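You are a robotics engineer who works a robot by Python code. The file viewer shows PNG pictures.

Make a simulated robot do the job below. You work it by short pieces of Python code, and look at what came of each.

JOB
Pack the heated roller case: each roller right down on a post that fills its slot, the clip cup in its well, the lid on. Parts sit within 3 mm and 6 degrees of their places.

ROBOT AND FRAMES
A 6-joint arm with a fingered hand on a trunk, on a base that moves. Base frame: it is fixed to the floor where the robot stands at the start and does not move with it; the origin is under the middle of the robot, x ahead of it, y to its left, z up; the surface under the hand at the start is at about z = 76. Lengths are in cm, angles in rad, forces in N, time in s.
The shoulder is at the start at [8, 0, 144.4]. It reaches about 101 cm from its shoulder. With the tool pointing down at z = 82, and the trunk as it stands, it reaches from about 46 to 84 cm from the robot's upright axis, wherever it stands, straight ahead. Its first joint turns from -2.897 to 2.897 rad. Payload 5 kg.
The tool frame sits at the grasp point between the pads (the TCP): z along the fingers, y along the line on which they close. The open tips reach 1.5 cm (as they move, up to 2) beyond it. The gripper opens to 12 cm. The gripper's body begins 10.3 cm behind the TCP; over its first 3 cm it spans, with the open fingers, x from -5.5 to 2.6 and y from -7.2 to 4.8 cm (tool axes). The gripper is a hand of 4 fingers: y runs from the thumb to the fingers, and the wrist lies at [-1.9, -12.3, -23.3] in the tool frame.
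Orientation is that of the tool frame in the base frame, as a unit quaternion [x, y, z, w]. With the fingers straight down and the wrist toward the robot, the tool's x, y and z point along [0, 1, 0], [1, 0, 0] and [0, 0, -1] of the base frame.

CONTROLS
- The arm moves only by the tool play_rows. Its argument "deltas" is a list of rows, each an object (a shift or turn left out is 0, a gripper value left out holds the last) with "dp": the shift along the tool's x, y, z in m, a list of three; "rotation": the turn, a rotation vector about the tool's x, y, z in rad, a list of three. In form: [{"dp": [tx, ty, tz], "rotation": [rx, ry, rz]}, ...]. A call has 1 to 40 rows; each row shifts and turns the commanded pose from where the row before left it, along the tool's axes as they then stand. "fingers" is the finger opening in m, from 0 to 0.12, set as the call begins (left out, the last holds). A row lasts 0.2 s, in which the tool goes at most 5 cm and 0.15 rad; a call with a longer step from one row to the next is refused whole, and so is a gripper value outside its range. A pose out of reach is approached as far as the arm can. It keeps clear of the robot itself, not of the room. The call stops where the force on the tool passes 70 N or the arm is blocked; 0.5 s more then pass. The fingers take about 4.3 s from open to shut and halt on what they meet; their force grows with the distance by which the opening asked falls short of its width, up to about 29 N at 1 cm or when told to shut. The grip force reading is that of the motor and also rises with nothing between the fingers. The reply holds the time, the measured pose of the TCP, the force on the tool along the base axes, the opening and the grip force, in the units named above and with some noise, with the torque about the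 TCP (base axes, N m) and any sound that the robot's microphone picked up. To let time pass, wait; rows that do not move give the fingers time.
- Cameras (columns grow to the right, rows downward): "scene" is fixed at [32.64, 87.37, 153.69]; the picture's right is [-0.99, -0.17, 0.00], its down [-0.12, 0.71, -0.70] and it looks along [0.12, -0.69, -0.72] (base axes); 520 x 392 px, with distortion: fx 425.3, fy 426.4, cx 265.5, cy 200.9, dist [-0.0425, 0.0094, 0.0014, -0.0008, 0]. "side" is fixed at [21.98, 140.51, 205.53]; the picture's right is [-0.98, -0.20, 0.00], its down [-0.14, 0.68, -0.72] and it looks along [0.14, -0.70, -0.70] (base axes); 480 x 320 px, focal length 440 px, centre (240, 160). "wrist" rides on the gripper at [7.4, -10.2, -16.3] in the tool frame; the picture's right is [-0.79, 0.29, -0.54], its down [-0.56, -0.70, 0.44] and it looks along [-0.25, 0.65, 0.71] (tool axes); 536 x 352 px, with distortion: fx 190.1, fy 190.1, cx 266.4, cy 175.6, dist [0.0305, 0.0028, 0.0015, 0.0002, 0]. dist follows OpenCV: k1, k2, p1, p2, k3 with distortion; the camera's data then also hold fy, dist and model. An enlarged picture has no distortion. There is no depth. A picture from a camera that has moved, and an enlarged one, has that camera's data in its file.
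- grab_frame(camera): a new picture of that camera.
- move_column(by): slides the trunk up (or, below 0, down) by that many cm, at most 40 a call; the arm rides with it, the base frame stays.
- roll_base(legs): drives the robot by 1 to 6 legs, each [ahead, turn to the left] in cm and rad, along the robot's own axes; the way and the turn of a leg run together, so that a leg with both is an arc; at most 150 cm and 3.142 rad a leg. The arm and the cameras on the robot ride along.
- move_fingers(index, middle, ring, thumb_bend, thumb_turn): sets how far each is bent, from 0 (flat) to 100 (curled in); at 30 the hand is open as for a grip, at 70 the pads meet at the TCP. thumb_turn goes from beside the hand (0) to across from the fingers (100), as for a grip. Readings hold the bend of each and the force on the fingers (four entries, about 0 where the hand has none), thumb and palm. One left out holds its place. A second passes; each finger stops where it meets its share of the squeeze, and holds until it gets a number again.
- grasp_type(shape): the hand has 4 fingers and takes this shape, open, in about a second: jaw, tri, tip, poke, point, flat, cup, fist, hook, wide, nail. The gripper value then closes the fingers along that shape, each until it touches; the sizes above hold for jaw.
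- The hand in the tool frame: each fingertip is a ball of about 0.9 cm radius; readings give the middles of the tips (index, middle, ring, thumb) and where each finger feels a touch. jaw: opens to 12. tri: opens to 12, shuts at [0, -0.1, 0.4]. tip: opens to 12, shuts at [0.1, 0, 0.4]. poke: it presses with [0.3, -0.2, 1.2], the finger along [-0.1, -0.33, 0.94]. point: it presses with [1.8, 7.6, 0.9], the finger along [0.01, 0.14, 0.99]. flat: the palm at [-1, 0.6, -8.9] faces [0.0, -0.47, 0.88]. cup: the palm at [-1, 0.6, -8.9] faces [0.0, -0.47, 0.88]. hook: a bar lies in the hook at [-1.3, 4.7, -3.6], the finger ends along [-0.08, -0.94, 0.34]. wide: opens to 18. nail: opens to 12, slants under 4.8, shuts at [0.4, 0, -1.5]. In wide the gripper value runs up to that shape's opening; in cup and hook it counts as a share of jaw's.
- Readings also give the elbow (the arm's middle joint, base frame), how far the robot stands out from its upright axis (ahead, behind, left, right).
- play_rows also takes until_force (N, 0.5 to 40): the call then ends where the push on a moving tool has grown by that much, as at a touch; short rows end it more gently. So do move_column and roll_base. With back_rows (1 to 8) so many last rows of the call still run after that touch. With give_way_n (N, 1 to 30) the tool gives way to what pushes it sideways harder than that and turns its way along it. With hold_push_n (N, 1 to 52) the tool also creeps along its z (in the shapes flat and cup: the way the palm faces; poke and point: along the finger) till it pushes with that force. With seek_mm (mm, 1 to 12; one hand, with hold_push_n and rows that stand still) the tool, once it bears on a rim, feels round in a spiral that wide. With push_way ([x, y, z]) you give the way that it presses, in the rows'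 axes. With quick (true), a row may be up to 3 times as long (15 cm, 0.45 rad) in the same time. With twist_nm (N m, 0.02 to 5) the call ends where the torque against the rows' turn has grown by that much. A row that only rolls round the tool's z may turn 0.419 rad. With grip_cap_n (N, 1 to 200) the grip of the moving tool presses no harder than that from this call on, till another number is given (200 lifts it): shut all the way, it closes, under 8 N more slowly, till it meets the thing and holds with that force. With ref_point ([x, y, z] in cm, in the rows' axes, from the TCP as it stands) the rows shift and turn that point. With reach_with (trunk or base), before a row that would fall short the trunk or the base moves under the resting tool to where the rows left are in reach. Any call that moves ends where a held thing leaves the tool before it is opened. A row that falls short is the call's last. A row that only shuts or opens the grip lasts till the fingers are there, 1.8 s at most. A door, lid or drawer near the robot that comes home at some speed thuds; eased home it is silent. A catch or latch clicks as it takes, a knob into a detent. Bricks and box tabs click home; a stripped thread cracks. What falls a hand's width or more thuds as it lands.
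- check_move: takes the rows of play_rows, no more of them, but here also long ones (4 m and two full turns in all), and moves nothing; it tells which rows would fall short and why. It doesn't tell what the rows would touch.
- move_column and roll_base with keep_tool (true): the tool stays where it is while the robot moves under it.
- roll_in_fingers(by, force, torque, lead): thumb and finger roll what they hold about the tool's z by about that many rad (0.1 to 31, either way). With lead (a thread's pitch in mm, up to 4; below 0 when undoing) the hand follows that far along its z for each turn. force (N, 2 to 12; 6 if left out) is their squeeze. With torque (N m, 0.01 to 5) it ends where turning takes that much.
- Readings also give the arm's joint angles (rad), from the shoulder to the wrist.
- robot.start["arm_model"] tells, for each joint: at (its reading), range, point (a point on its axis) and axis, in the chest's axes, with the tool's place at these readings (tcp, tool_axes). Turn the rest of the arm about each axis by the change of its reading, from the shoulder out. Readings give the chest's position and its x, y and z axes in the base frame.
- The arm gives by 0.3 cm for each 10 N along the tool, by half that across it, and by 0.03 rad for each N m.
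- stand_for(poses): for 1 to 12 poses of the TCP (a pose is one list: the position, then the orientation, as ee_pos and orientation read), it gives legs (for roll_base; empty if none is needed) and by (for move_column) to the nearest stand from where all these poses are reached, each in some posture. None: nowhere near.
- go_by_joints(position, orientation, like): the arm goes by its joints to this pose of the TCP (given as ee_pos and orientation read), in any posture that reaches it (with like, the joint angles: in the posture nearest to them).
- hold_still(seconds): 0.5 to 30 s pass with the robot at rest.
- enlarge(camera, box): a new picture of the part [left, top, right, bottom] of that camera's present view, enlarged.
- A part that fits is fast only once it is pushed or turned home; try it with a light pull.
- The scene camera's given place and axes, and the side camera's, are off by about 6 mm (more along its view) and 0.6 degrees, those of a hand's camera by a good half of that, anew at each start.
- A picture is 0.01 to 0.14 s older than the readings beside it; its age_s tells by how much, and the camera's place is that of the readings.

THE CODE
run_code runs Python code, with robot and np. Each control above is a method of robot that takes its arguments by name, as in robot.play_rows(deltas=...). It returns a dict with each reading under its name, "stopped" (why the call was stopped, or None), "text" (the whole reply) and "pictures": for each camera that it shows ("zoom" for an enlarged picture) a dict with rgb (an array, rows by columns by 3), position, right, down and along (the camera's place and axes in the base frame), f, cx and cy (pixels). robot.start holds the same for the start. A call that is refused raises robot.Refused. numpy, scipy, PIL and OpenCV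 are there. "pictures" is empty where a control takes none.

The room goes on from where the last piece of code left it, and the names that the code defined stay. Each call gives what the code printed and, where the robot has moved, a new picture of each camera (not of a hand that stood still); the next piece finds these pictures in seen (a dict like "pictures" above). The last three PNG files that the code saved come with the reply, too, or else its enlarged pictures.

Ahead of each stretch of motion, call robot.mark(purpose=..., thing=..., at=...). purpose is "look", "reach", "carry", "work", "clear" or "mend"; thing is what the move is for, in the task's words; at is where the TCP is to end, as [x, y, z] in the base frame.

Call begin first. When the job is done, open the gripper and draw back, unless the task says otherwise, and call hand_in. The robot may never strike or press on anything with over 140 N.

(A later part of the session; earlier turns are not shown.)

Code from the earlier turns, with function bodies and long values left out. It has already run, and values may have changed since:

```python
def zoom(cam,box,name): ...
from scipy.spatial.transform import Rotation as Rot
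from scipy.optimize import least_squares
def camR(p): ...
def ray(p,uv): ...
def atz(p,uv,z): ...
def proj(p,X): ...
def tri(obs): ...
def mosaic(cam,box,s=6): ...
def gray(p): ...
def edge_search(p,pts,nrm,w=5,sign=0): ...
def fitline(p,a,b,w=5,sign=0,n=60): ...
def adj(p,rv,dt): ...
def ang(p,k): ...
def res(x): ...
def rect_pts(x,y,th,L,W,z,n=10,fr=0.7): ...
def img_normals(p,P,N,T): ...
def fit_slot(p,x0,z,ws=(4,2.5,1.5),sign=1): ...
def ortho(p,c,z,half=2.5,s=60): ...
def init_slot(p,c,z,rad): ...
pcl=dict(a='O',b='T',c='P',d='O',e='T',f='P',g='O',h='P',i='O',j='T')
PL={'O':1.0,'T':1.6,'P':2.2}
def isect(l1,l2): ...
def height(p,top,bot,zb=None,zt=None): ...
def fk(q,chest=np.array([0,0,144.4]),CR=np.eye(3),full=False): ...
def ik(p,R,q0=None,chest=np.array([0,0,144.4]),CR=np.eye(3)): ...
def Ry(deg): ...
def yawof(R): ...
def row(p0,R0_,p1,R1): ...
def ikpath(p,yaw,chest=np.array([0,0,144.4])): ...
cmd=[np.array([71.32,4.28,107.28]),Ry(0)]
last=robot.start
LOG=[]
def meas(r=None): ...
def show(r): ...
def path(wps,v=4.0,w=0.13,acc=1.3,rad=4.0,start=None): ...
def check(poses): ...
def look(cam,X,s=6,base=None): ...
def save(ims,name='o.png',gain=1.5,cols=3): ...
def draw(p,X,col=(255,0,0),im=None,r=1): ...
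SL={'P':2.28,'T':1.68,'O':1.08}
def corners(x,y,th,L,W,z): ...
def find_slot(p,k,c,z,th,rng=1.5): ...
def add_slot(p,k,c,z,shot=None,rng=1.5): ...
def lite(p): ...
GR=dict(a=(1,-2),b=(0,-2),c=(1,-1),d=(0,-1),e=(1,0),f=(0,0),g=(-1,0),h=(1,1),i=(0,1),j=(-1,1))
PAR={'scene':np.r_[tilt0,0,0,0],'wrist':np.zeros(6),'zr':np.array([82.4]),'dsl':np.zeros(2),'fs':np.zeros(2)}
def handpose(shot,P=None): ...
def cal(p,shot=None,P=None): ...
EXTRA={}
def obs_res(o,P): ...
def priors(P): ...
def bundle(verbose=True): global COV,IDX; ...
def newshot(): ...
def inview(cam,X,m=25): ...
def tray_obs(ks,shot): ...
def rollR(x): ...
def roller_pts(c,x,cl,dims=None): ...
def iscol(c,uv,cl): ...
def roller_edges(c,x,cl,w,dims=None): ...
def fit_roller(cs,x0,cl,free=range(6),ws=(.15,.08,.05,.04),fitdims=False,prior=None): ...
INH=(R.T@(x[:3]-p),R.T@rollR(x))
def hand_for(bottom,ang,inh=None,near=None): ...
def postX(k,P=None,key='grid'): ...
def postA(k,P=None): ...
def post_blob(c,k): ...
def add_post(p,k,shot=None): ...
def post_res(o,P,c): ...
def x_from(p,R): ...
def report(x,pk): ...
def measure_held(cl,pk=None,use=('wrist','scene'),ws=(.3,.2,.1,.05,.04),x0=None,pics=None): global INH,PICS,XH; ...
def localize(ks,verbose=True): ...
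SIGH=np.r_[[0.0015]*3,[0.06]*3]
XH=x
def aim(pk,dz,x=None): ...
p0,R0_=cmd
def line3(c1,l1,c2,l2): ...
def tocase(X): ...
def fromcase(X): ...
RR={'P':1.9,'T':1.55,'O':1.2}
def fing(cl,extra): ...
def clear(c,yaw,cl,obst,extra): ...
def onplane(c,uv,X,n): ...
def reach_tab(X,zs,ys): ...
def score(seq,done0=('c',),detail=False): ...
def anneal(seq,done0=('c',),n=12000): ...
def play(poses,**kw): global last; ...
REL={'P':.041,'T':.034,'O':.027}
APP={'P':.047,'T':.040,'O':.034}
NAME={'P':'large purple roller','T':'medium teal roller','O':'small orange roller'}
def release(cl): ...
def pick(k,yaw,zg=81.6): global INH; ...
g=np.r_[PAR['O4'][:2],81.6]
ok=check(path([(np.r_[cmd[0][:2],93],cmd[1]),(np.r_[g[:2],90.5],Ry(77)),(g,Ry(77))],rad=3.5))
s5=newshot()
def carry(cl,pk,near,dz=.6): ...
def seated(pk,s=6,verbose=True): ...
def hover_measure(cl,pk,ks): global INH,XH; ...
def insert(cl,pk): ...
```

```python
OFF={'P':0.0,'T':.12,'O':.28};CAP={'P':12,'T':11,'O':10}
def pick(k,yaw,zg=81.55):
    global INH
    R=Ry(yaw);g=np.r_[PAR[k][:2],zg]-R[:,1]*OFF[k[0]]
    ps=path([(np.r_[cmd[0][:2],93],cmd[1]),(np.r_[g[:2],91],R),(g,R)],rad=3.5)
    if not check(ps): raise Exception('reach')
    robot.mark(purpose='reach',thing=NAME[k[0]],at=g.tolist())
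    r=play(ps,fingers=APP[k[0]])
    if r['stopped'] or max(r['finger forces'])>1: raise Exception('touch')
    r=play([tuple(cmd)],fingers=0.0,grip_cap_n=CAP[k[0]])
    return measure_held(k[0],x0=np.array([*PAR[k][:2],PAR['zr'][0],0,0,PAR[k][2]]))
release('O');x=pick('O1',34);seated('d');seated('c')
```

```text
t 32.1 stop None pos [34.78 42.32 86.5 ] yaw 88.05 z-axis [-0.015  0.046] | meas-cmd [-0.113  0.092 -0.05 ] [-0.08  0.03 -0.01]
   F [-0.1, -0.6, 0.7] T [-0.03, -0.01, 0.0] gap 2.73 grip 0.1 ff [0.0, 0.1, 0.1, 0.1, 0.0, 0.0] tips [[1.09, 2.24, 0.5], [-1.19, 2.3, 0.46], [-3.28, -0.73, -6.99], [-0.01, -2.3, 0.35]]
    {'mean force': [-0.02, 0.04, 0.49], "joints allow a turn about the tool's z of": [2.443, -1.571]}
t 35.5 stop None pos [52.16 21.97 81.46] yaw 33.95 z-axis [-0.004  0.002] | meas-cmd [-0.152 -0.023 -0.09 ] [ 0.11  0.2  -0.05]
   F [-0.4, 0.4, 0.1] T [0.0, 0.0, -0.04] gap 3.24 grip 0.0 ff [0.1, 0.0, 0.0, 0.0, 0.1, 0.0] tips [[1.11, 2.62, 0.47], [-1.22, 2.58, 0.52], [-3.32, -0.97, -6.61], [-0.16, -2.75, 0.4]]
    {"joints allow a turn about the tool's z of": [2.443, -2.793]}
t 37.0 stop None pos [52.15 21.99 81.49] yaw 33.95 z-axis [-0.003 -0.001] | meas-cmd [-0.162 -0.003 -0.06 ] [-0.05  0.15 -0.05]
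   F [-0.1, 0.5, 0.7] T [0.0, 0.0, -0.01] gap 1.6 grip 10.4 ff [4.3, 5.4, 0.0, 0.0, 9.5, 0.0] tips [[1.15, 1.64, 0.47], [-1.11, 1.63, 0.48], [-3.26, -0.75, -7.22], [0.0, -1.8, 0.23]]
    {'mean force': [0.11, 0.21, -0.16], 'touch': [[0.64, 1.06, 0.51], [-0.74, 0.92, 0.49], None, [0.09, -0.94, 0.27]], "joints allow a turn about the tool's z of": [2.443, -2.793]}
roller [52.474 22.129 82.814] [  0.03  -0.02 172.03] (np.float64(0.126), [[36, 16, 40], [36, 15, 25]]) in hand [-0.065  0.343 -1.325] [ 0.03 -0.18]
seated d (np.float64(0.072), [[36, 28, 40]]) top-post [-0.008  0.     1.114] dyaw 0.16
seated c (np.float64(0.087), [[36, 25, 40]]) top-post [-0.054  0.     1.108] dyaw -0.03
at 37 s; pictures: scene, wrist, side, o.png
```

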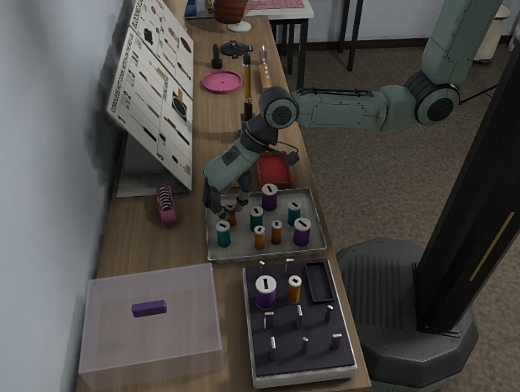

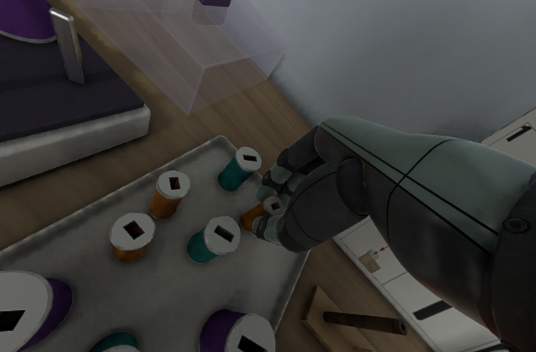

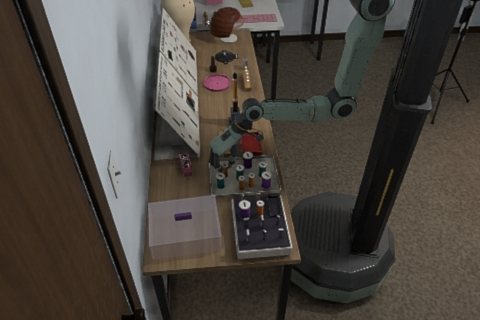

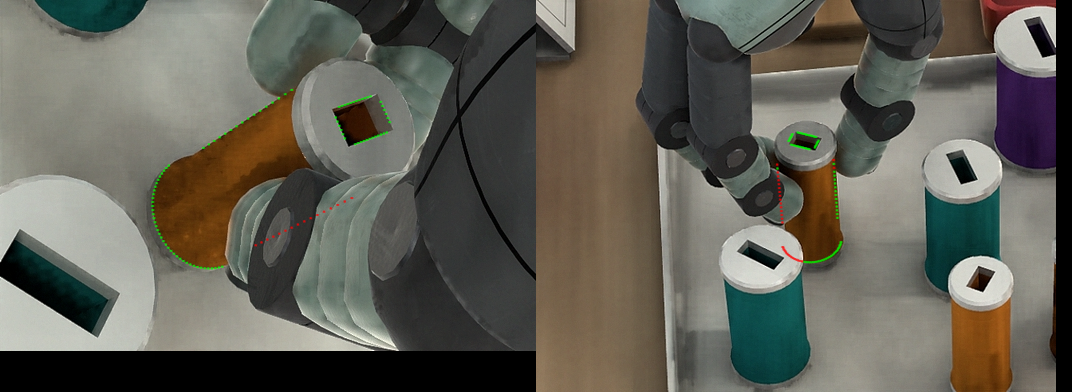

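```python
cmd[0]=cmd[0]+[-.11,.02,0]
carry('O','g',12)
s=hover_measure('O','g','jihe')
```

```text
t 40.8 stop None pos [27.72 46.25 91.76] yaw 13.97 z-axis [-0.006 -0.001] | meas-cmd [ 0.084  0.011 -0.065] [-0.03  0.14  0.  ]
   F [0.9, 0.5, 0.4] T [0.0, -0.02, 0.0] gap 1.61 grip 10.5 ff [4.5, 5.2, 0.0, 0.0, 9.6, 0.0] tips [[1.18, 1.65, 0.48], [-1.11, 1.63, 0.48], [-3.33, -0.44, -7.79], [0.0, -1.8, 0.23]]
    {'touch': [[0.73, 1.05, 0.48], [-0.69, 1.06, 0.51], None, [0.1, -1.07, 0.33]], "joints allow a turn about the tool's z of": [0.524, -2.618]}
roller [27.968 46.249 93.083] [ -0.63   0.27 152.5 ] (np.float64(0.096), [[36, 16, 40]]) in hand [-0.06   0.233 -1.325] [0.59 0.1 ]
  bottom-post [-0.05  -0.077  0.535] (along 0.008 across 0.092) top-post [-0.021 -0.01   6.634] tilt [-0.63  0.27] dyaw 0.46
   j [ 0.212 -0.104  0.   ] [1.599 0.579]
   i [ 0.225 -0.069  0.   ] [1.033 0.617]
   h [ 0.371 -0.405  0.   ] [2.499 1.474]
   e [0.483 0.105 0.   ] [1.809 1.5  ]
shot 7 [ 0.001  0.026 -0.025] [-0.159  0.091 -0.088] 1.3287669197610374
(np.float64(0.085), [[36, 16, 39]])
  bottom-post [-0.21   0.014  0.443] (along 0.192 across 0.086) top-post [-0.177  0.08   6.543] tilt [-0.62  0.3 ] dyaw 0.44
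(np.float64(0.196), [[36, 15, 37], [36, 16, 37]])
  bottom-post [-0.203  0.009  0.431] (along 0.183 across 0.087) top-post [-0.186  0.034  6.531] tilt [-0.23  0.16] dyaw 1.07
at 41 s; pictures: scene, wrist, side, o.png
```

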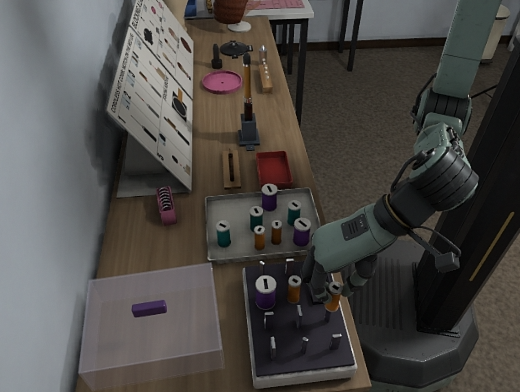

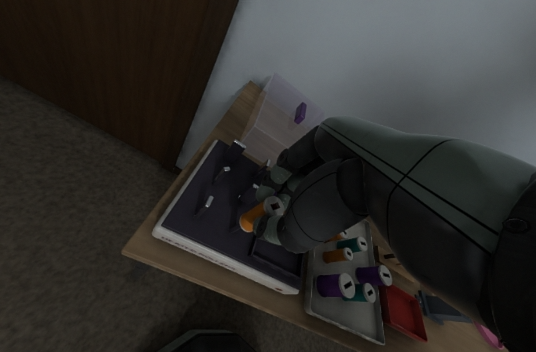

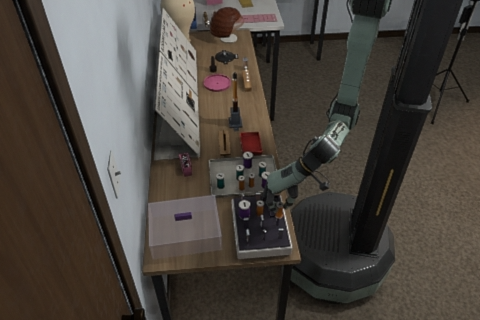

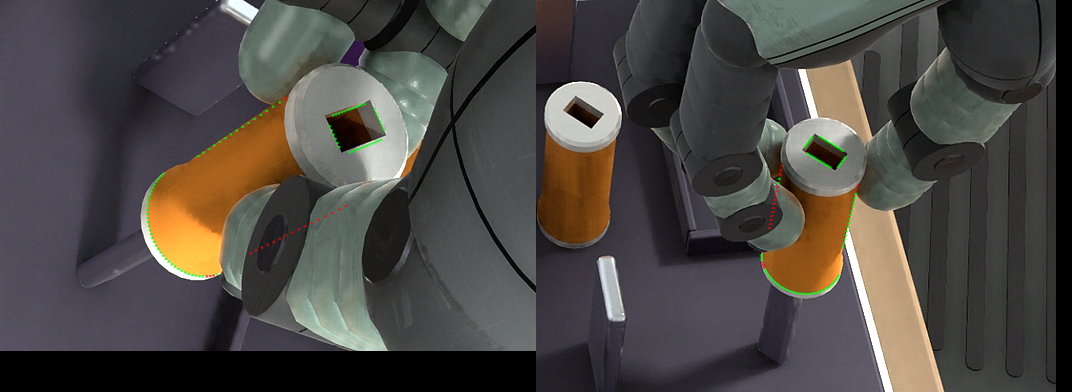

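```python
x,d,e,ims=fit_roller([cal(PICS['scene'])],XH,'O',ws=(.1,.05,.04),prior=lambda xx:np.array([(xx[2]-XH[2])/.01]));print(e);report(x,'g')
x=insert('O','g')
```

```text
(np.float64(0.048), [[36, 16, 40]])
  bottom-post [-0.225 -0.018  0.432] (along 0.191 across 0.121) top-post [-0.179  0.03   6.531] tilt [-0.44  0.43] dyaw 0.41
corr [ 0.188 -0.026 -0.232]
t 45.3 stop stopped in row 20: the force on the tool changed by as much as was asked; the commanded pose now lies on the row's line, as far along as the tool got pos [27.75 46.21 86.33] yaw 13.07 z-axis [0.004 0.002] | meas-cmd [-0.075 -0.003  0.   ] [-0.11 -0.26  0.18]
   F [1.2, 1.3, 1.2] T [-0.02, -0.01, -0.02] gap 1.5 grip 10.0 ff [4.5, 6.0, 0.1, 0.0, 9.4, 0.1] tips [[1.18, 1.65, 0.48], [-1.11, 1.63, 0.48], [-3.33, -0.44, -7.79], [0.01, -1.83, 0.32]]
    {'touch': [[0.72, 1.15, 0.51], [-0.7, 0.94, 0.44], None, [0.0, -1.09, 0.36]], "joints allow a turn about the tool's z of": [0.873, -2.967], 'stopped in row 20': "the force on the tool changed by as much as was asked; the commanded pose now lies on the row's line, as far along as the tool got"}
went down 5.0632795588076505
roller [27.979 46.286 87.661] [ -0.02  -0.44 153.3 ] (np.float64(0.148), [[34, 16, 37], [36, 16, 38]]) in hand [ 0.023  0.246 -1.33 ] [ 0.17 -0.18]
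  bottom-post [ 0.037  0.024 -4.888] (along -0.021 across -0.039) top-post [-0.01   0.027  1.212] tilt [-0.02 -0.44] dyaw 1.26
at 45 s; pictures: scene, wrist, side, o.png
```

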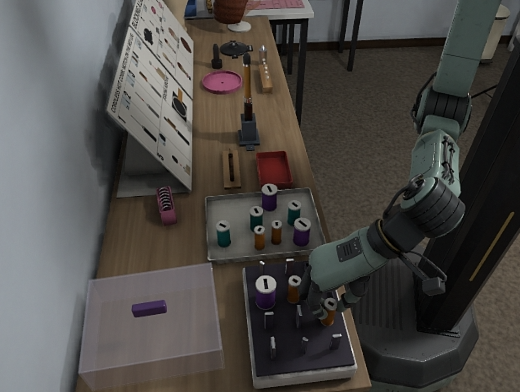

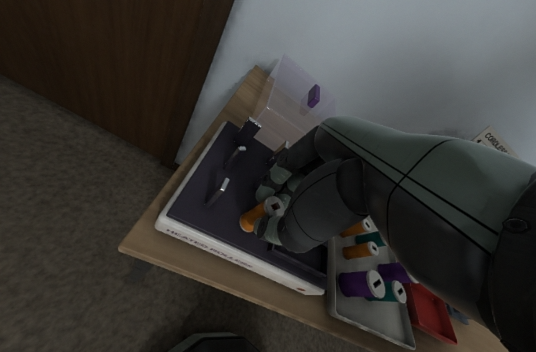

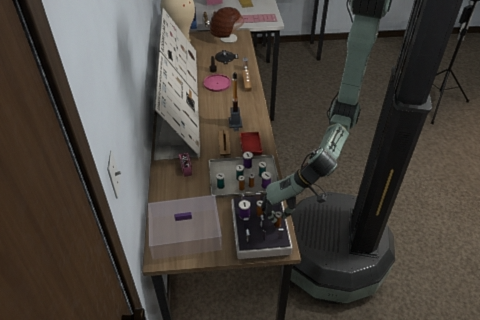

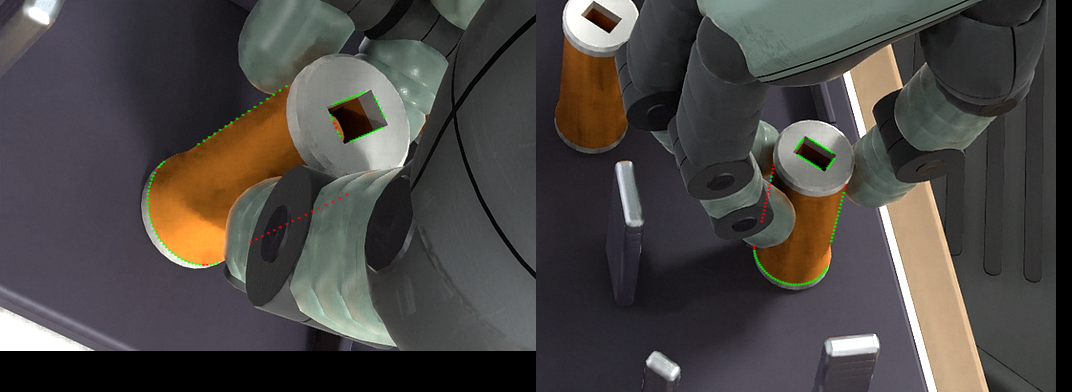

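```python
release('O');x=pick('P3',81);seated('g')
assert abs(np.degrees(x[3:5])).max()<5 and last['gripper_force']>6
carry('P','f',45)
def hover_measure(cl,pk,ks):
    global XH,INH
    measure_held(cl,pk,use=('wrist',));xo=XH.copy()
    s=localize(ks)
    for cs in([cal(PICS['wrist'],s)],[cal(PICS['wrist'],s),cal(PICS['scene'])]):
        x,d,e,ims=fit_roller(cs,xo,cl,ws=(.2,.1,.05,.04));print(e);report(x,pk);xo=x
    XH=x;save(ims,gain=1)
    x,d,e,ims=fit_roller([cal(PICS['scene'])],XH,cl,ws=(.1,.05,.04),prior=lambda xx:np.r_[(xx[2]-XH[2])/.01,(xx-XH)[:2]/1,(xx-XH)[3:]/.1]);print('scene only',e);report(x,pk)
    return s
s=hover_measure('P','f','jih')
```

```text
t 46.8 stop None pos [27.75 46.21 86.28] yaw 13.07 z-axis [0.006 0.001] | meas-cmd [-0.075 -0.003 -0.05 ] [-0.18 -0.35  0.18]
   F [0.4, -0.4, 0.1] T [0.03, 0.02, -0.01] gap 2.75 grip 0.1 ff [0.1, 0.0, 0.0, 0.1, 0.1, 0.1] tips [[1.21, 2.17, 0.52], [-1.06, 2.26, 0.53], [-3.33, -0.73, -6.97], [-0.07, -2.37, 0.34]]
    {'mean force': [0.15, -0.08, 0.46], "joints allow a turn about the tool's z of": [0.873, -2.967]}
t 50.7 stop None pos [35.31 24.29 81.65] yaw 80.94 z-axis [-0.002  0.   ] | meas-cmd [0.017 0.061 0.1  ] [ 0.01  0.11 -0.06]
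   F [0.4, -0.6, 0.2] T [0.01, 0.02, -0.04] gap 4.5 grip 0.2 ff [0.1, 0.1, 0.0, 0.0, 0.1, 0.0] tips [[1.04, 3.2, 0.47], [-1.15, 3.16, 0.49], [-3.26, -0.92, -6.41], [-0.08, -3.26, 0.31]]
    {"joints allow a turn about the tool's z of": [0.175, -1.222]}
t 52.2 stop None pos [35.31 24.25 81.7 ] yaw 80.94 z-axis [0. 0.] | meas-cmd [0.017 0.021 0.15 ] [ 0.    0.   -0.06]
   F [0.3, 0.2, 1.3] T [0.0, -0.01, -0.01] gap 2.92 grip 9.5 ff [2.7, 5.0, 0.1, 0.0, 7.8, 0.0] tips [[1.07, 2.52, 0.52], [-1.14, 2.34, 0.48], [-3.32, -0.77, -6.99], [0.05, -2.57, 0.38]]
    {'mean force': [-0.08, 0.16, 0.44], 'touch': [[0.72, 1.82, 0.44], [-0.85, 1.67, 0.53], None, [0.16, -1.81, 0.43]], "joints allow a turn about the tool's z of": [0.175, -1.222]}
roller [35.291 24.374 82.794] [ -0.05   0.16 140.07] (np.float64(0.151), [[36, 14, 36], [8, 14, 38]]) in hand [ 0.038  0.12  -1.094] [-0.15  0.07]
seated g (np.float64(0.071), [[36, 28, 40]]) top-post [-0.002  0.     1.145] dyaw 1.50
t 55.5 stop None pos [33.25 47.73 92.  ] yaw 47.95 z-axis [ 0.001 -0.003] | meas-cmd [ 0.039 -0.03  -0.056] [-0.1   0.09  0.04]
   F [0.2, 0.1, 0.2] T [0.01, 0.03, -0.02] gap 2.96 grip 11.4 ff [4.2, 8.6, 0.0, 0.1, 11.4, 0.0] tips [[1.01, 2.4, 0.37], [-1.14, 2.34, 0.48], [-3.23, -0.46, -7.78], [0.0, -2.47, 0.3]]
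    {'touch': [[0.86, 1.82, 0.37], [-0.76, 1.69, 0.48], None, [0.12, -1.7, 0.3]], "joints allow a turn about the tool's z of": [1.396, -2.094]}
roller [33.374 48.039 93.24 ] [ -0.2    0.45 107.62] (np.float64(0.089), [[36, 14, 33]]) in hand [ 0.112  0.311 -1.241] [-0.35  0.38]
  bottom-post [0.066 0.143 0.691] (along 0.118 across -0.105) top-post [0.114 0.164 6.791] tilt [-0.2   0.45] dyaw 0.58
   j [0.186 0.278 0.   ] [1.602 0.587]
   i [0.214 0.28  0.   ] [1.004 0.588]
   h [0.271 0.266 0.   ] [2.172 0.651]
shot 8 [-0.066  0.013  0.109] [-0.135 -0.206 -0.138] 1.7189871258045726
(np.float64(0.083), [[36, 14, 33]])
  bottom-post [-0.071 -0.069  0.555] (along -0.045 across 0.088) top-post [-0.023 -0.041  6.654] tilt [-0.26  0.45] dyaw 0.69
(np.float64(0.099), [[36, 14, 31], [33, 13, 29]])
  bottom-post [-0.083 -0.08   0.583] (along -0.052 across 0.103) top-post [-0.045 -0.049  6.683] tilt [-0.29  0.36] dyaw 0.59
scene only (np.float64(0.059), [[33, 12, 29]])
  bottom-post [-0.09  -0.089  0.583] (along -0.059 across 0.112) top-post [-0.035 -0.075  6.683] tilt [-0.13  0.52] dyaw 0.56
at 55 s; pictures: scene, wrist, side, o.png
```

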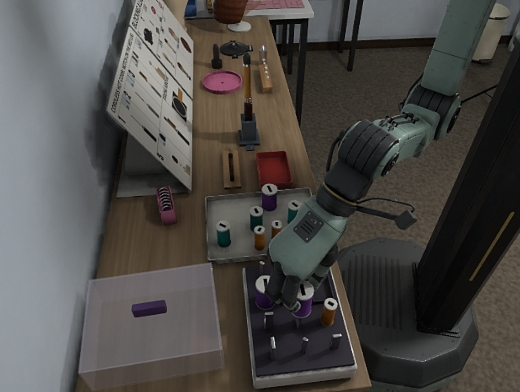

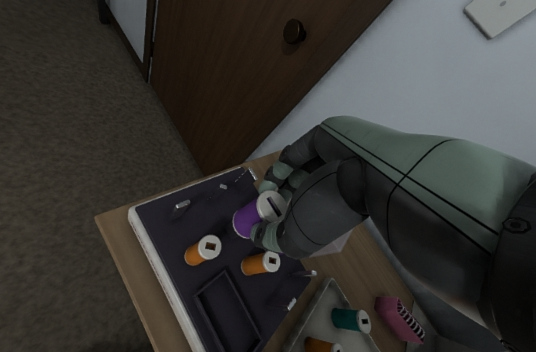

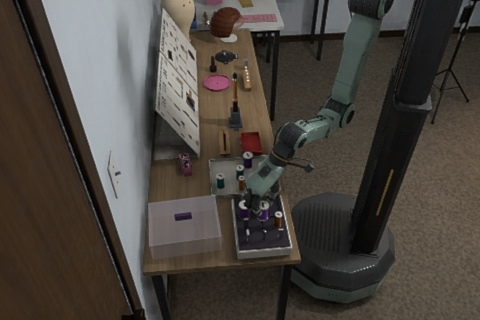

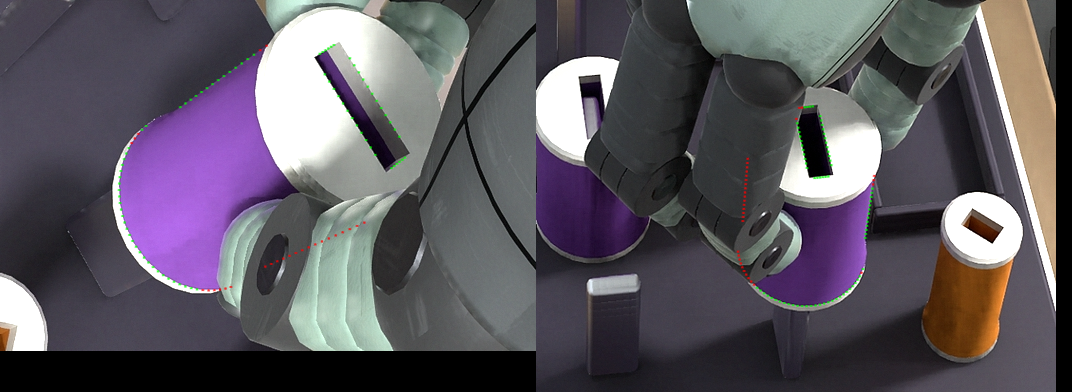

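```python
x=insert('P','f')
```

```text
corr [ 0.051  0.054 -0.383]
t 60.0 stop stopped in row 20: the force on the tool changed by as much as was asked; the commanded pose now lies on the row's line, as far along as the tool got pos [33.32 47.89 86.39] yaw 47.29 z-axis [0.01  0.003] | meas-cmd [0.058 0.076 0.   ] [-0.08 -0.03 -0.03]
   F [0.4, 0.6, 0.5] T [0.01, 0.01, 0.01] gap 3.03 grip 12.2 ff [4.3, 8.9, 0.2, 0.0, 11.8, 0.0] tips [[1.01, 2.4, 0.37], [-1.12, 2.24, 0.43], [-3.23, -0.46, -7.78], [-0.04, -2.6, 0.23]]
    {'touch': [[0.8, 1.82, 0.36], [-0.85, 1.72, 0.37], None, [0.07, -1.82, 0.26]], "joints allow a turn about the tool's z of": [1.745, -3.142], 'stopped in row 20': "the force on the tool changed by as much as was asked; the commanded pose now lies on the row's line, as far along as the tool got"}
went down 5.082515522444396
roller [33.33  47.876 87.648] [  0.59   0.33 107.49] (np.float64(0.212), [[36, 14, 6], [32, 11, 29]]) in hand [-0.023  0.007 -1.258] [-0.94  0.28]
  bottom-post [ 0.035  0.064 -4.901] (along 0.051 across -0.052) top-post [0.07  0.002 1.199] tilt [0.59 0.33] dyaw 0.45
at 60 s; pictures: scene, wrist, side, o.png
```

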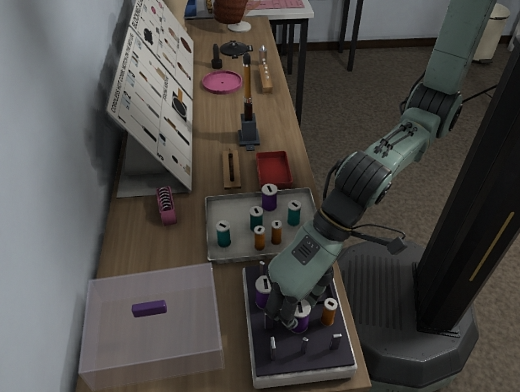

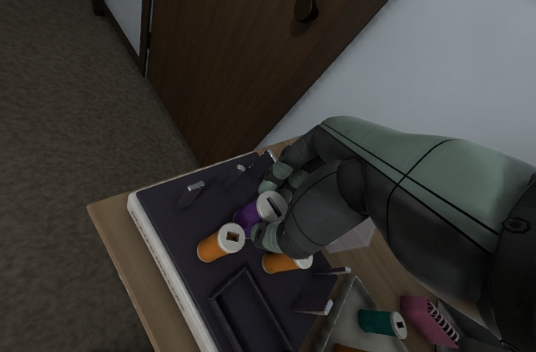

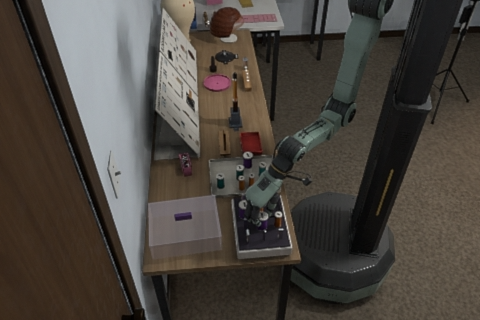

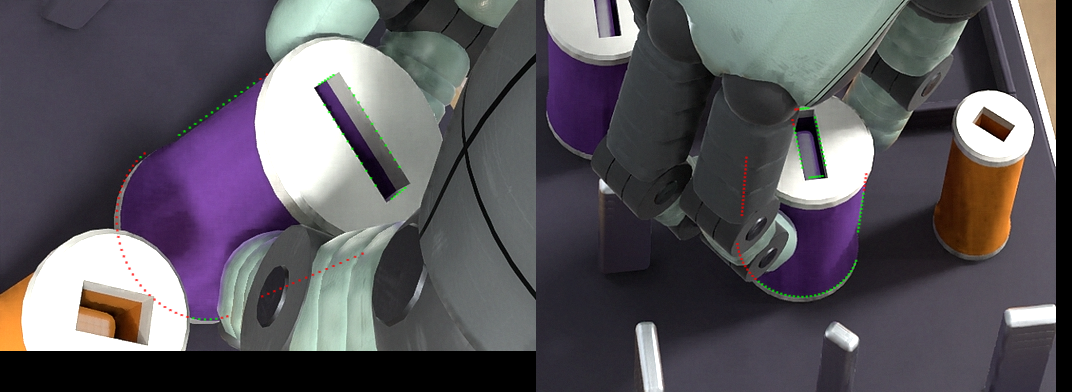

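```python
s=localize('jihb')
def slot_px(im,c,pk,z):
    x,e=find_slot(c,pcl[pk],postX(pk),z,postA(pk),rng=.5);return proj(c,[x[0],x[1],z]),x,e
X=postX('g')+[0,0,1.15];iw=look('wrist',X);isc=look('scene',X)
u1,x1,e1=slot_px(iw,cal(iw,s),'g',X[2]);u2,x2,e2=slot_px(isc,cal(isc),'g',X[2]);print(x1,e1,x2,e2)
T=tri([(cal(iw,s),u1),(cal(isc),u2)]);print(T,T[0]-postX('g'))
release('P');x=pick('T1',2);seated('f')
```

```text
j [ 0.083 -0.025  0.   ] [1.612 0.576]
   i [ 0.081 -0.016  0.   ] [1.026 0.607]
   h [0.092 0.022 0.   ] [2.104 0.851]
   b [-0.055 -0.065  0.   ] [2.146 0.886]
shot 9 [-0.002 -0.001 -0.011] [-0.075  0.025 -0.012] 0.6249327405727615
[27.984 46.255  2.683  1.088  0.688] 0.06831161575132969 [27.992 46.257  2.68   1.085  0.684] 0.024936807987188076
(array([27.99 , 46.254, 87.592]), [np.float64(0.002058938358473809), np.float64(0.00205893835846824)]) [ 0.001 -0.005  1.142]
t 61.5 stop None pos [33.31 47.89 86.37] yaw 47.29 z-axis [0.01  0.003] | meas-cmd [ 0.048  0.076 -0.02 ] [-0.08 -0.03 -0.03]
   F [0.0, 1.0, -0.2] T [0.02, 0.01, 0.0] gap 4.12 grip 0.0 ff [0.1, 0.1, 0.0, 0.1, 0.1, 0.0] tips [[1.17, 2.87, 0.49], [-1.1, 2.9, 0.48], [-3.28, -0.78, -6.82], [0.01, -3.13, 0.23]]
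    {'mean force': [-0.02, -0.01, 0.49], "joints allow a turn about the tool's z of": [1.745, -3.142]}
t 64.7 stop None pos [52.7  27.92 81.67] yaw 2.11 z-axis [0. 0.] | meas-cmd [ 0.113 -0.062  0.12 ] [0.   0.   0.11]
   F [0.2, -0.6, -0.1] T [0.03, -0.01, -0.01] gap 4.0 grip 0.0 ff [0.1, 0.0, 0.0, 0.1, 0.0, 0.0] tips [[1.17, 2.87, 0.49], [-1.1, 2.9, 0.48], [-3.27, -0.77, -6.61], [0.04, -3.0, 0.33]]
    {"joints allow a turn about the tool's z of": [2.269, -2.967]}
t 66.4 stop None pos [52.71 27.92 81.7 ] yaw 2.11 z-axis [0.001 0.001] | meas-cmd [ 0.123 -0.062  0.15 ] [ 0.08 -0.08  0.11]
   F [0.3, 0.4, 0.4] T [0.03, 0.02, -0.04] gap 2.22 grip 8.6 ff [2.8, 3.7, 0.0, 0.1, 7.1, 0.0] tips [[1.04, 1.99, 0.48], [-1.09, 2.0, 0.5], [-3.37, -0.78, -7.24], [0.01, -2.36, 0.41]]
    {'mean force': [-0.22, 0.06, 0.24], 'touch': [[0.71, 1.43, 0.52], [-0.77, 1.45, 0.43], None, [0.03, -1.52, 0.45]], "joints allow a turn about the tool's z of": [2.269, -2.967]}
roller [52.772 28.076 82.833] [ -0.33  -0.32 156.84] (np.float64(0.2), [[36, 15, 38], [36, 21, 40]]) in hand [ 0.156  0.07  -1.133] [ 0.42 -0.22]
seated f (np.float64(0.078), [[36, 23, 40]]) top-post [0.02  0.    1.087] dyaw 0.18
at 66 s; pictures: scene, wrist, side, o.png
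```

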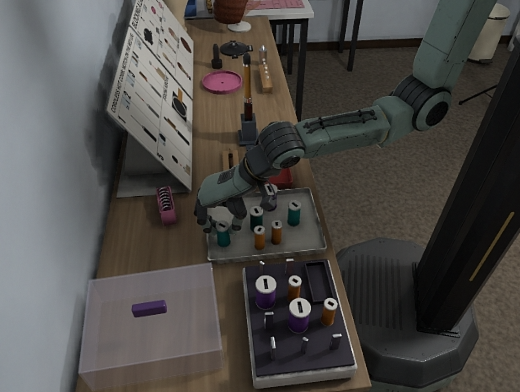

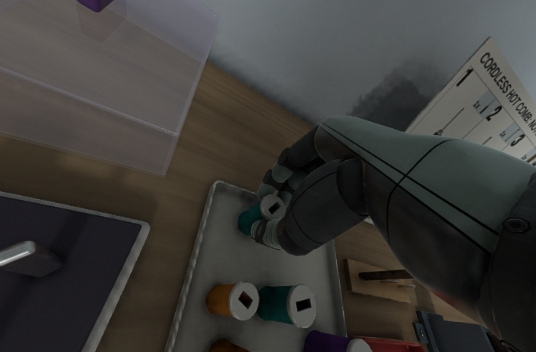

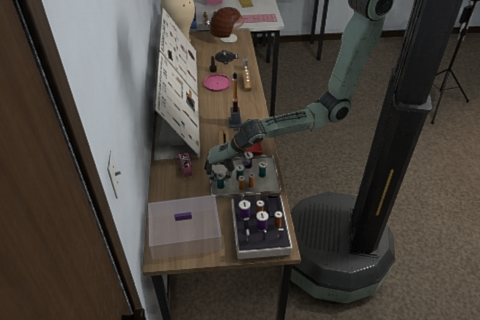

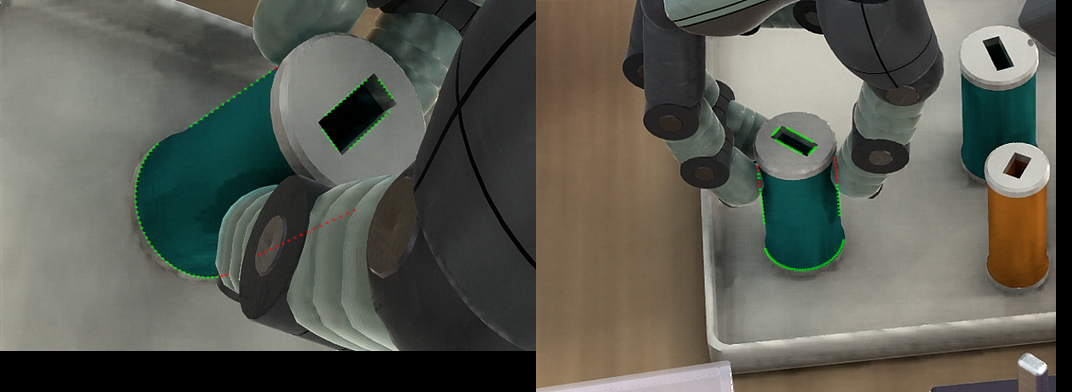

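```python
_re=roller_edges
def roller_edges(c,x,cl,w,dims=None):
    q,n,ok,K=_re(c,x,cl,w,dims)
    if w>.06:
        P,N,T,K=roller_pts(c,x,cl,dims);v=c['position']-x[:3];v/=np.linalg.norm(v);ok=ok&~((K==0)&(N@v<-.1))
    return q,n,ok,K
LM={}
def landmark(pk):
    X=postX(pk)+[0,0,1.14];im=look('scene',X);u,x,e=slot_px(im,cal(im),pk,X[2]);LM[pk]=np.r_[x[:2],X[2]];print('LM',pk,LM[pk]-postX(pk),x[3:],round(e,3))
for pk in 'cdfg':landmark(pk)
def lm_res(o,P,c):
    X=o['X'];return (proj(c,X)-o['uv'])*((X-c['position'])@c['along'])/c['f']/0.025
EXTRA['lm']=lm_res
def localize(ks,verbose=True):
    s=newshot();bw=robot.grab_frame(camera='wrist')['pictures']['wrist'];oo=[]
    for k in ks:
        u=proj(bw,LM.get(k,postX(k)))
        if not(15<u[0]<520 and 15<u[1]<338):continue
        im=look('wrist',LM.get(k,postX(k)),s=6,base=bw);c=cal(im,s)
        if k in LM:
            u,x,e=slot_px(im,c,k,LM[k][2]);ok=abs(x[3]-SL[pcl[k]])<.06 and abs(x[4]-.68)<.05 and e<.25
            print('  LM',k,x[:2]-LM[k][:2],x[3:],round(e,2),ok)
            if ok:oo.append(dict(p=lite(im),kind='lm',X=LM[k],uv=u,shot=s))
        else:
            C,sz=post_blob(c,k);ok=abs(sz[0]-PL[pcl[k]])<.12 and abs(sz[1]-.58)<.1;print('  ',k,C-postX(k),np.array(sz),ok)
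            if ok: oo.append(dict(p=lite(im),kind='post',k=k,uv=proj(c,C),shot=s))
    def f(e):
        P=dict(PAR);P[('h',s)]=e;return np.concatenate([obs_res(o,P) for o in oo]+[e/SIGH/np.array([1,1,1,2,2,2])])
    r=least_squares(f,np.zeros(6));PAR[('h',s)]=r.x;print('shot',s,np.degrees(r.x[:3]),r.x[3:],abs(r.fun).max());return s
carry('T','j',42)
s=hover_measure('T','j','gdhi')
```

```text
LM c [-0.057  0.023  1.14 ] [2.287 0.685] 0.061
LM d [-0.007  0.02   1.14 ] [1.086 0.684] 0.031
LM f [0.018 0.029 1.14 ] [2.293 0.687] 0.035
LM g [ 0.003 -0.008  1.14 ] [1.086 0.684] 0.029
t 70.1 stop None pos [26.46 51.36 92.18] yaw 42.20 z-axis [-0.007  0.003] | meas-cmd [ 0.04  -0.004  0.165] [ 0.03 -0.03 -0.11]
   F [-0.9, 0.8, 0.2] T [0.01, 0.01, -0.02] gap 2.26 grip 10.6 ff [4.4, 6.2, 0.1, 0.1, 10.7, 0.0] tips [[1.27, 1.86, 0.58], [-1.09, 2.0, 0.45], [-3.3, -0.49, -7.84], [0.0, -2.19, 0.24]]
    {'touch': [[0.84, 1.41, 0.49], [-0.79, 1.43, 0.48], None, [0.07, -1.54, 0.27]], "joints allow a turn about the tool's z of": [1.222, -2.443]}
roller [26.851 51.427 93.08 ] [   0.47    1.62 -162.19] (np.float64(0.052), [[36, 15, 36]]) in hand [-0.207  0.332 -0.903] [-1.01  0.7 ]
  bottom-post [ 0.304 -0.045  0.533] (along 0.277 across -0.132) top-post [ 0.476 -0.095  6.631] tilt [0.47 1.62] dyaw 0.76
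  LM g [0.238 0.002] [1.092 0.686] 0.08 True
  LM d [ 0.271 -0.014] [1.085 0.685] 0.04 True
   h [-0.371  1.305  0.   ] [0.422 1.499] False
   i [-0.359  0.228  0.   ] [1.169 1.5  ] False
shot 10 [ 0.005  0.009 -0.011] [-0.154 -0.021 -0.107] 1.2858232355441133
(np.float64(0.046), [[36, 15, 36]])
  bottom-post [ 0.149 -0.066  0.425] (along 0.123 across -0.107) top-post [ 0.323 -0.116  6.522] tilt [0.47 1.63] dyaw 0.75
(np.float64(0.195), [[36, 15, 24], [18, 13, 26]])
  bottom-post [ 0.076 -0.048  0.493] (along 0.059 across -0.069) top-post [ 0.264 -0.124  6.589] tilt [0.71 1.77] dyaw 0.62
scene only (np.float64(0.058), [[18, 13, 26]])
  bottom-post [ 0.067 -0.044  0.492] (along 0.051 across -0.062) top-post [ 0.252 -0.104  6.589] tilt [0.56 1.74] dyaw 0.98
at 70 s; pictures: scene, wrist, side, o.png
```

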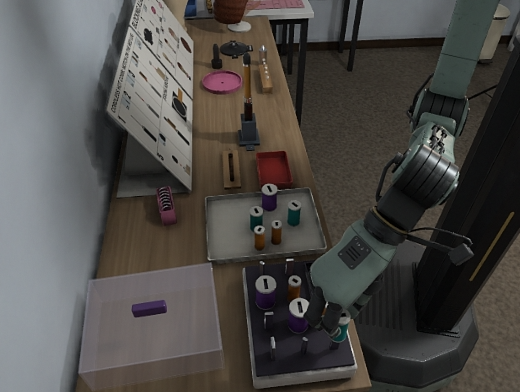

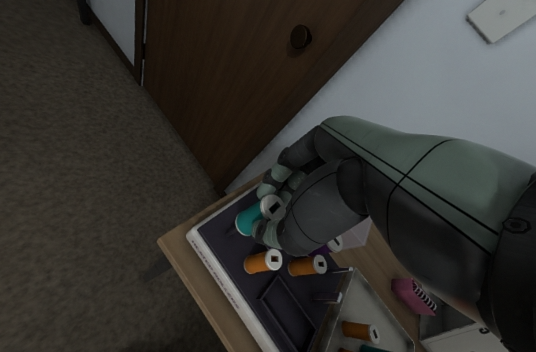

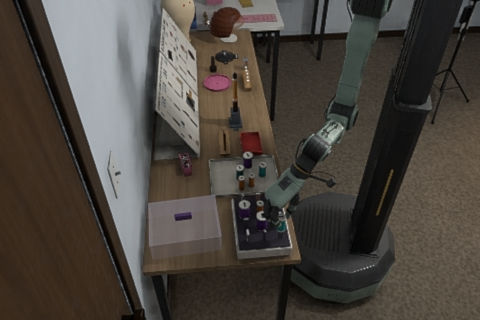

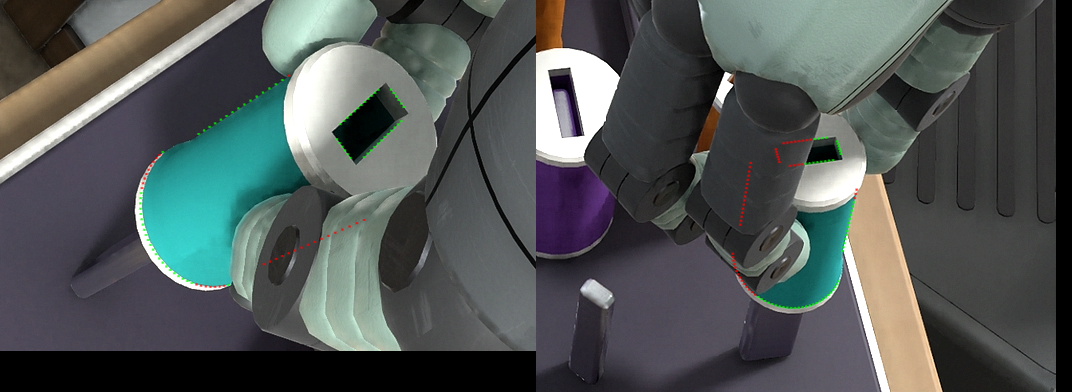

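```python
x=insert('T','j')
```

```text
corr [-0.233  0.114 -0.295]
t 74.7 stop stopped in row 20: the force on the tool changed by as much as was asked; the commanded pose now lies on the row's line, as far along as the tool got pos [26.22 51.43 86.66] yaw 41.69 z-axis [ 0.022 -0.01 ] | meas-cmd [ 0.033 -0.047  0.   ] [ 0.01  0.06 -0.  ]
   F [0.5, -0.5, 2.3] T [0.0, 0.01, -0.02] gap 2.35 grip 10.6 ff [4.4, 6.3, 0.0, 0.0, 11.3, 0.1] tips [[1.11, 1.87, 0.41], [-1.21, 1.93, 0.35], [-3.3, -0.49, -7.84], [0.12, -2.19, 0.27]]
    {'touch': [[0.77, 1.31, 0.43], [-0.87, 1.41, 0.47], None, [0.11, -1.42, 0.26]], "joints allow a turn about the tool's z of": [1.745, -3.142], 'stopped in row 20': "the force on the tool changed by as much as was asked; the commanded pose now lies on the row's line, as far along as the tool got"}
went down 4.860202336775359
roller [26.487 51.569 87.693] [  -0.49    1.34 -164.46] (np.float64(0.181), [[33, 16, 1], [13, 12, 22]]) in hand [-0.096  0.302 -1.028] [-1.78  1.89]
  bottom-post [-0.031 -0.005 -4.854] (along -0.031 across 0.004) top-post [0.111 0.047 1.244] tilt [-0.49  1.34] dyaw -1.50
at 75 s; pictures: scene, wrist, side, o.png
```

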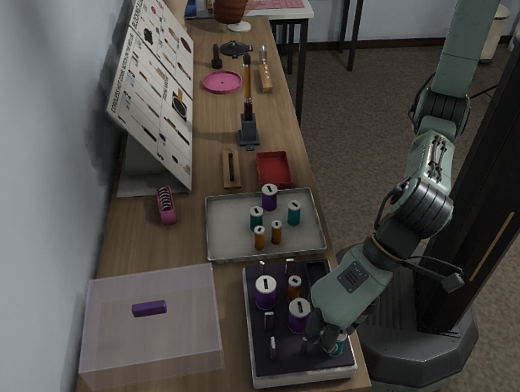

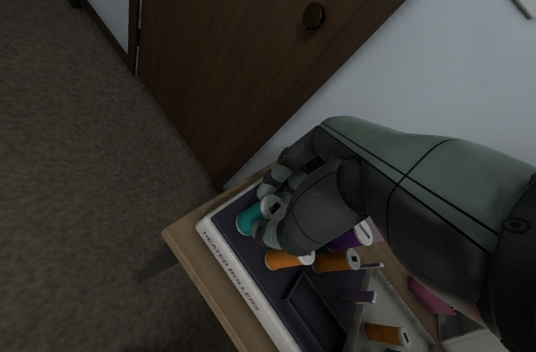

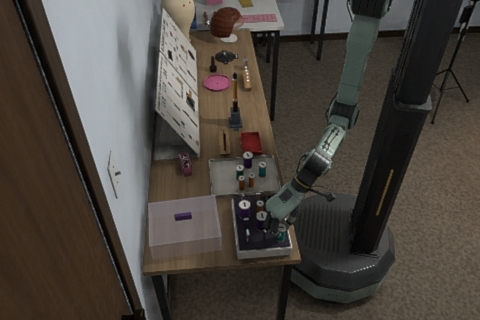

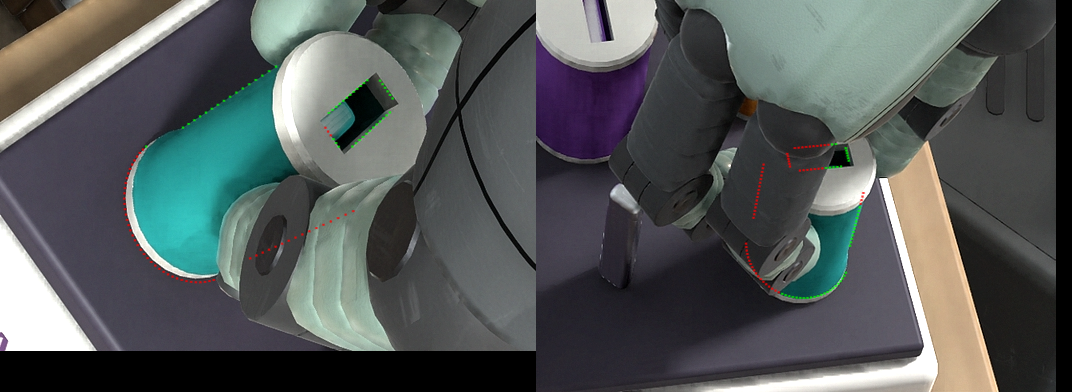

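```python
def clr(k,pk,y,left,done):
    dl=(np.degrees(postA(pk)-PAR[k][2])+90)%180-90+2
    o1=[(PAR[j][:2],RR[j[0]]) for j in left];o2=[(postX(j)[:2],RR[pcl[j]] if j in done else PL[pcl[j]]/2*.8-.3) for j in GR if j!=pk]
    return y,round(y+dl),round(clear(PAR[k][:2],y,k[0],o1,.65),2),round(clear(postX(pk)[:2],y+dl,k[0],o2,.4),2)
for y in(-20,-16,-13,-10):print(clr('T2','e',y,['O2','O3','P2','T3'],'cdgfj'))
APP['T']=.038
release('T');x=pick('T2',-14,zg=81.45);seated('j');landmark('j')
assert abs(np.degrees(x[3:5])).max()<5 and last['gripper_force']>6
carry('T','e',62)
s=hover_measure('T','e','fgjdi')
```

```text
(-20, 58, np.float64(0.3), np.float64(0.72))
(-16, 62, np.float64(0.43), np.float64(0.96))
(-13, 65, np.float64(0.55), np.float64(0.8))
(-10, 68, np.float64(0.69), np.float64(0.63))
t 76.2 stop None pos [26.23 51.44 86.61] yaw 41.69 z-axis [ 0.022 -0.01 ] | meas-cmd [ 0.043 -0.037 -0.05 ] [ 0.01  0.06 -0.  ]
   F [-0.6, -0.6, -0.4] T [0.0, -0.01, 0.0] gap 3.4 grip 0.0 ff [0.0, 0.1, 0.1, 0.0, 0.0, 0.1] tips [[1.22, 2.56, 0.53], [-1.23, 2.62, 0.49], [-3.25, -0.77, -6.83], [-0.04, -2.74, 0.41]]
    {'mean force': [-0.03, 0.07, 0.56], "joints allow a turn about the tool's z of": [1.745, -3.142]}
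t 79.8 stop None pos [46.25 22.34 81.25] yaw -13.81 z-axis [-0.    -0.003] | meas-cmd [ 0.16   0.033 -0.2  ] [-0.16  0.02  0.19]
   F [-0.3, -0.6, -0.1] T [0.01, -0.02, -0.03] gap 3.74 grip 0.0 ff [0.0, 0.0, 0.0, 0.0, 0.0, 0.0] tips [[1.2, 2.69, 0.5], [-1.18, 2.8, 0.47], [-3.38, -0.92, -6.58], [0.0, -2.83, 0.41]]
    {"joints allow a turn about the tool's z of": [1.222, -2.967]}
t 81.3 stop None pos [46.25 22.36 81.29] yaw -13.81 z-axis [0. 0.] | meas-cmd [ 0.16   0.053 -0.16 ] [0.   0.   0.19]
   F [0.0, 0.6, 0.3] T [0.01, 0.04, 0.01] gap 2.32 grip 8.8 ff [3.4, 3.5, 0.0, 0.0, 6.7, 0.0] tips [[1.07, 1.97, 0.51], [-1.23, 2.1, 0.4], [-3.26, -0.79, -7.14], [0.01, -2.21, 0.34]]
    {'mean force': [0.03, -0.01, 0.08], 'touch': [[0.71, 1.34, 0.5], [-0.84, 1.48, 0.39], None, [0.0, -1.43, 0.31]], "joints allow a turn about the tool's z of": [1.222, -2.967]}
roller [46.461 22.25  82.954] [ -1.16   0.03 119.97] (np.float64(0.288), [[36, 15, 35], [24, 18, 15]]) in hand [-0.056  0.231 -1.664] [ 1.13 -0.25]
seated j (np.float64(0.064), [[36, 25, 40]]) top-post [0.009 0.    1.164] dyaw -0.46
LM j [ 0.01  -0.009  1.14 ] [1.686 0.686] 0.042
t 85.3 stop None pos [38.56 49.33 91.22] yaw 63.07 z-axis [-0.018  0.   ] | meas-cmd [ 0.216  0.012 -0.267] [-0.27 -0.07 -0.2 ]
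   F [-0.9, -0.6, -1.0] T [-0.02, -0.01, 0.02] gap 2.32 grip 10.5 ff [4.3, 5.3, 0.1, 0.0, 9.3, 0.0] tips [[1.07, 1.97, 0.51], [-1.17, 2.12, 0.49], [-3.3, -0.54, -7.86], [0.01, -2.21, 0.34]]
    {'touch': [[0.71, 1.4, 0.52], [-0.95, 1.48, 0.49], None, [-0.07, -1.35, 0.28]], "joints allow a turn about the tool's z of": [1.92, -2.269]}
roller [38.918 49.438 92.596] [   0.1     1.4  -162.27] (np.float64(0.139), [[36, 15, 36]]) in hand [-0.248  0.248 -1.382] [-0.34  0.08]
  bottom-post [ 0.239 -0.041  0.048] (along 0.217 across -0.109) top-post [ 0.388 -0.052  6.147] tilt [0.1 1.4] dyaw 0.69
  LM f [0.135 0.068] [2.288 0.691] 0.04 True
  LM g [0.138 0.07 ] [1.084 0.69 ] 0.05 True
  LM j [0.143 0.064] [1.688 0.69 ] 0.03 True
  LM d [0.134 0.06 ] [1.089 0.689] 0.08 True
   i [0.144 0.062 0.   ] [0.999 0.575] True
shot 11 [-0.002  0.005  0.018] [-0.138 -0.062  0.001] 1.1516061366994987
(np.float64(0.07), [[36, 15, 34]])
  bottom-post [ 0.03  -0.157  0.098] (along -0.018 across -0.159) top-post [ 0.213 -0.135  6.195] tilt [-0.21  1.73] dyaw 0.75
(np.float64(0.091), [[36, 15, 35], [16, 13, 23]])
  bottom-post [ 0.012 -0.172  0.14 ] (along -0.039 across -0.168) top-post [ 0.185 -0.152  6.238] tilt [-0.19  1.63] dyaw 0.79
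scene only (np.float64(0.073), [[15, 13, 23]])
  bottom-post [-0.011 -0.19   0.142] (along -0.066 across -0.178) top-post [ 0.203 -0.143  6.238] tilt [-0.44  2.01] dyaw 1.21
at 85 s; pictures: scene, wrist, side, o.png
```

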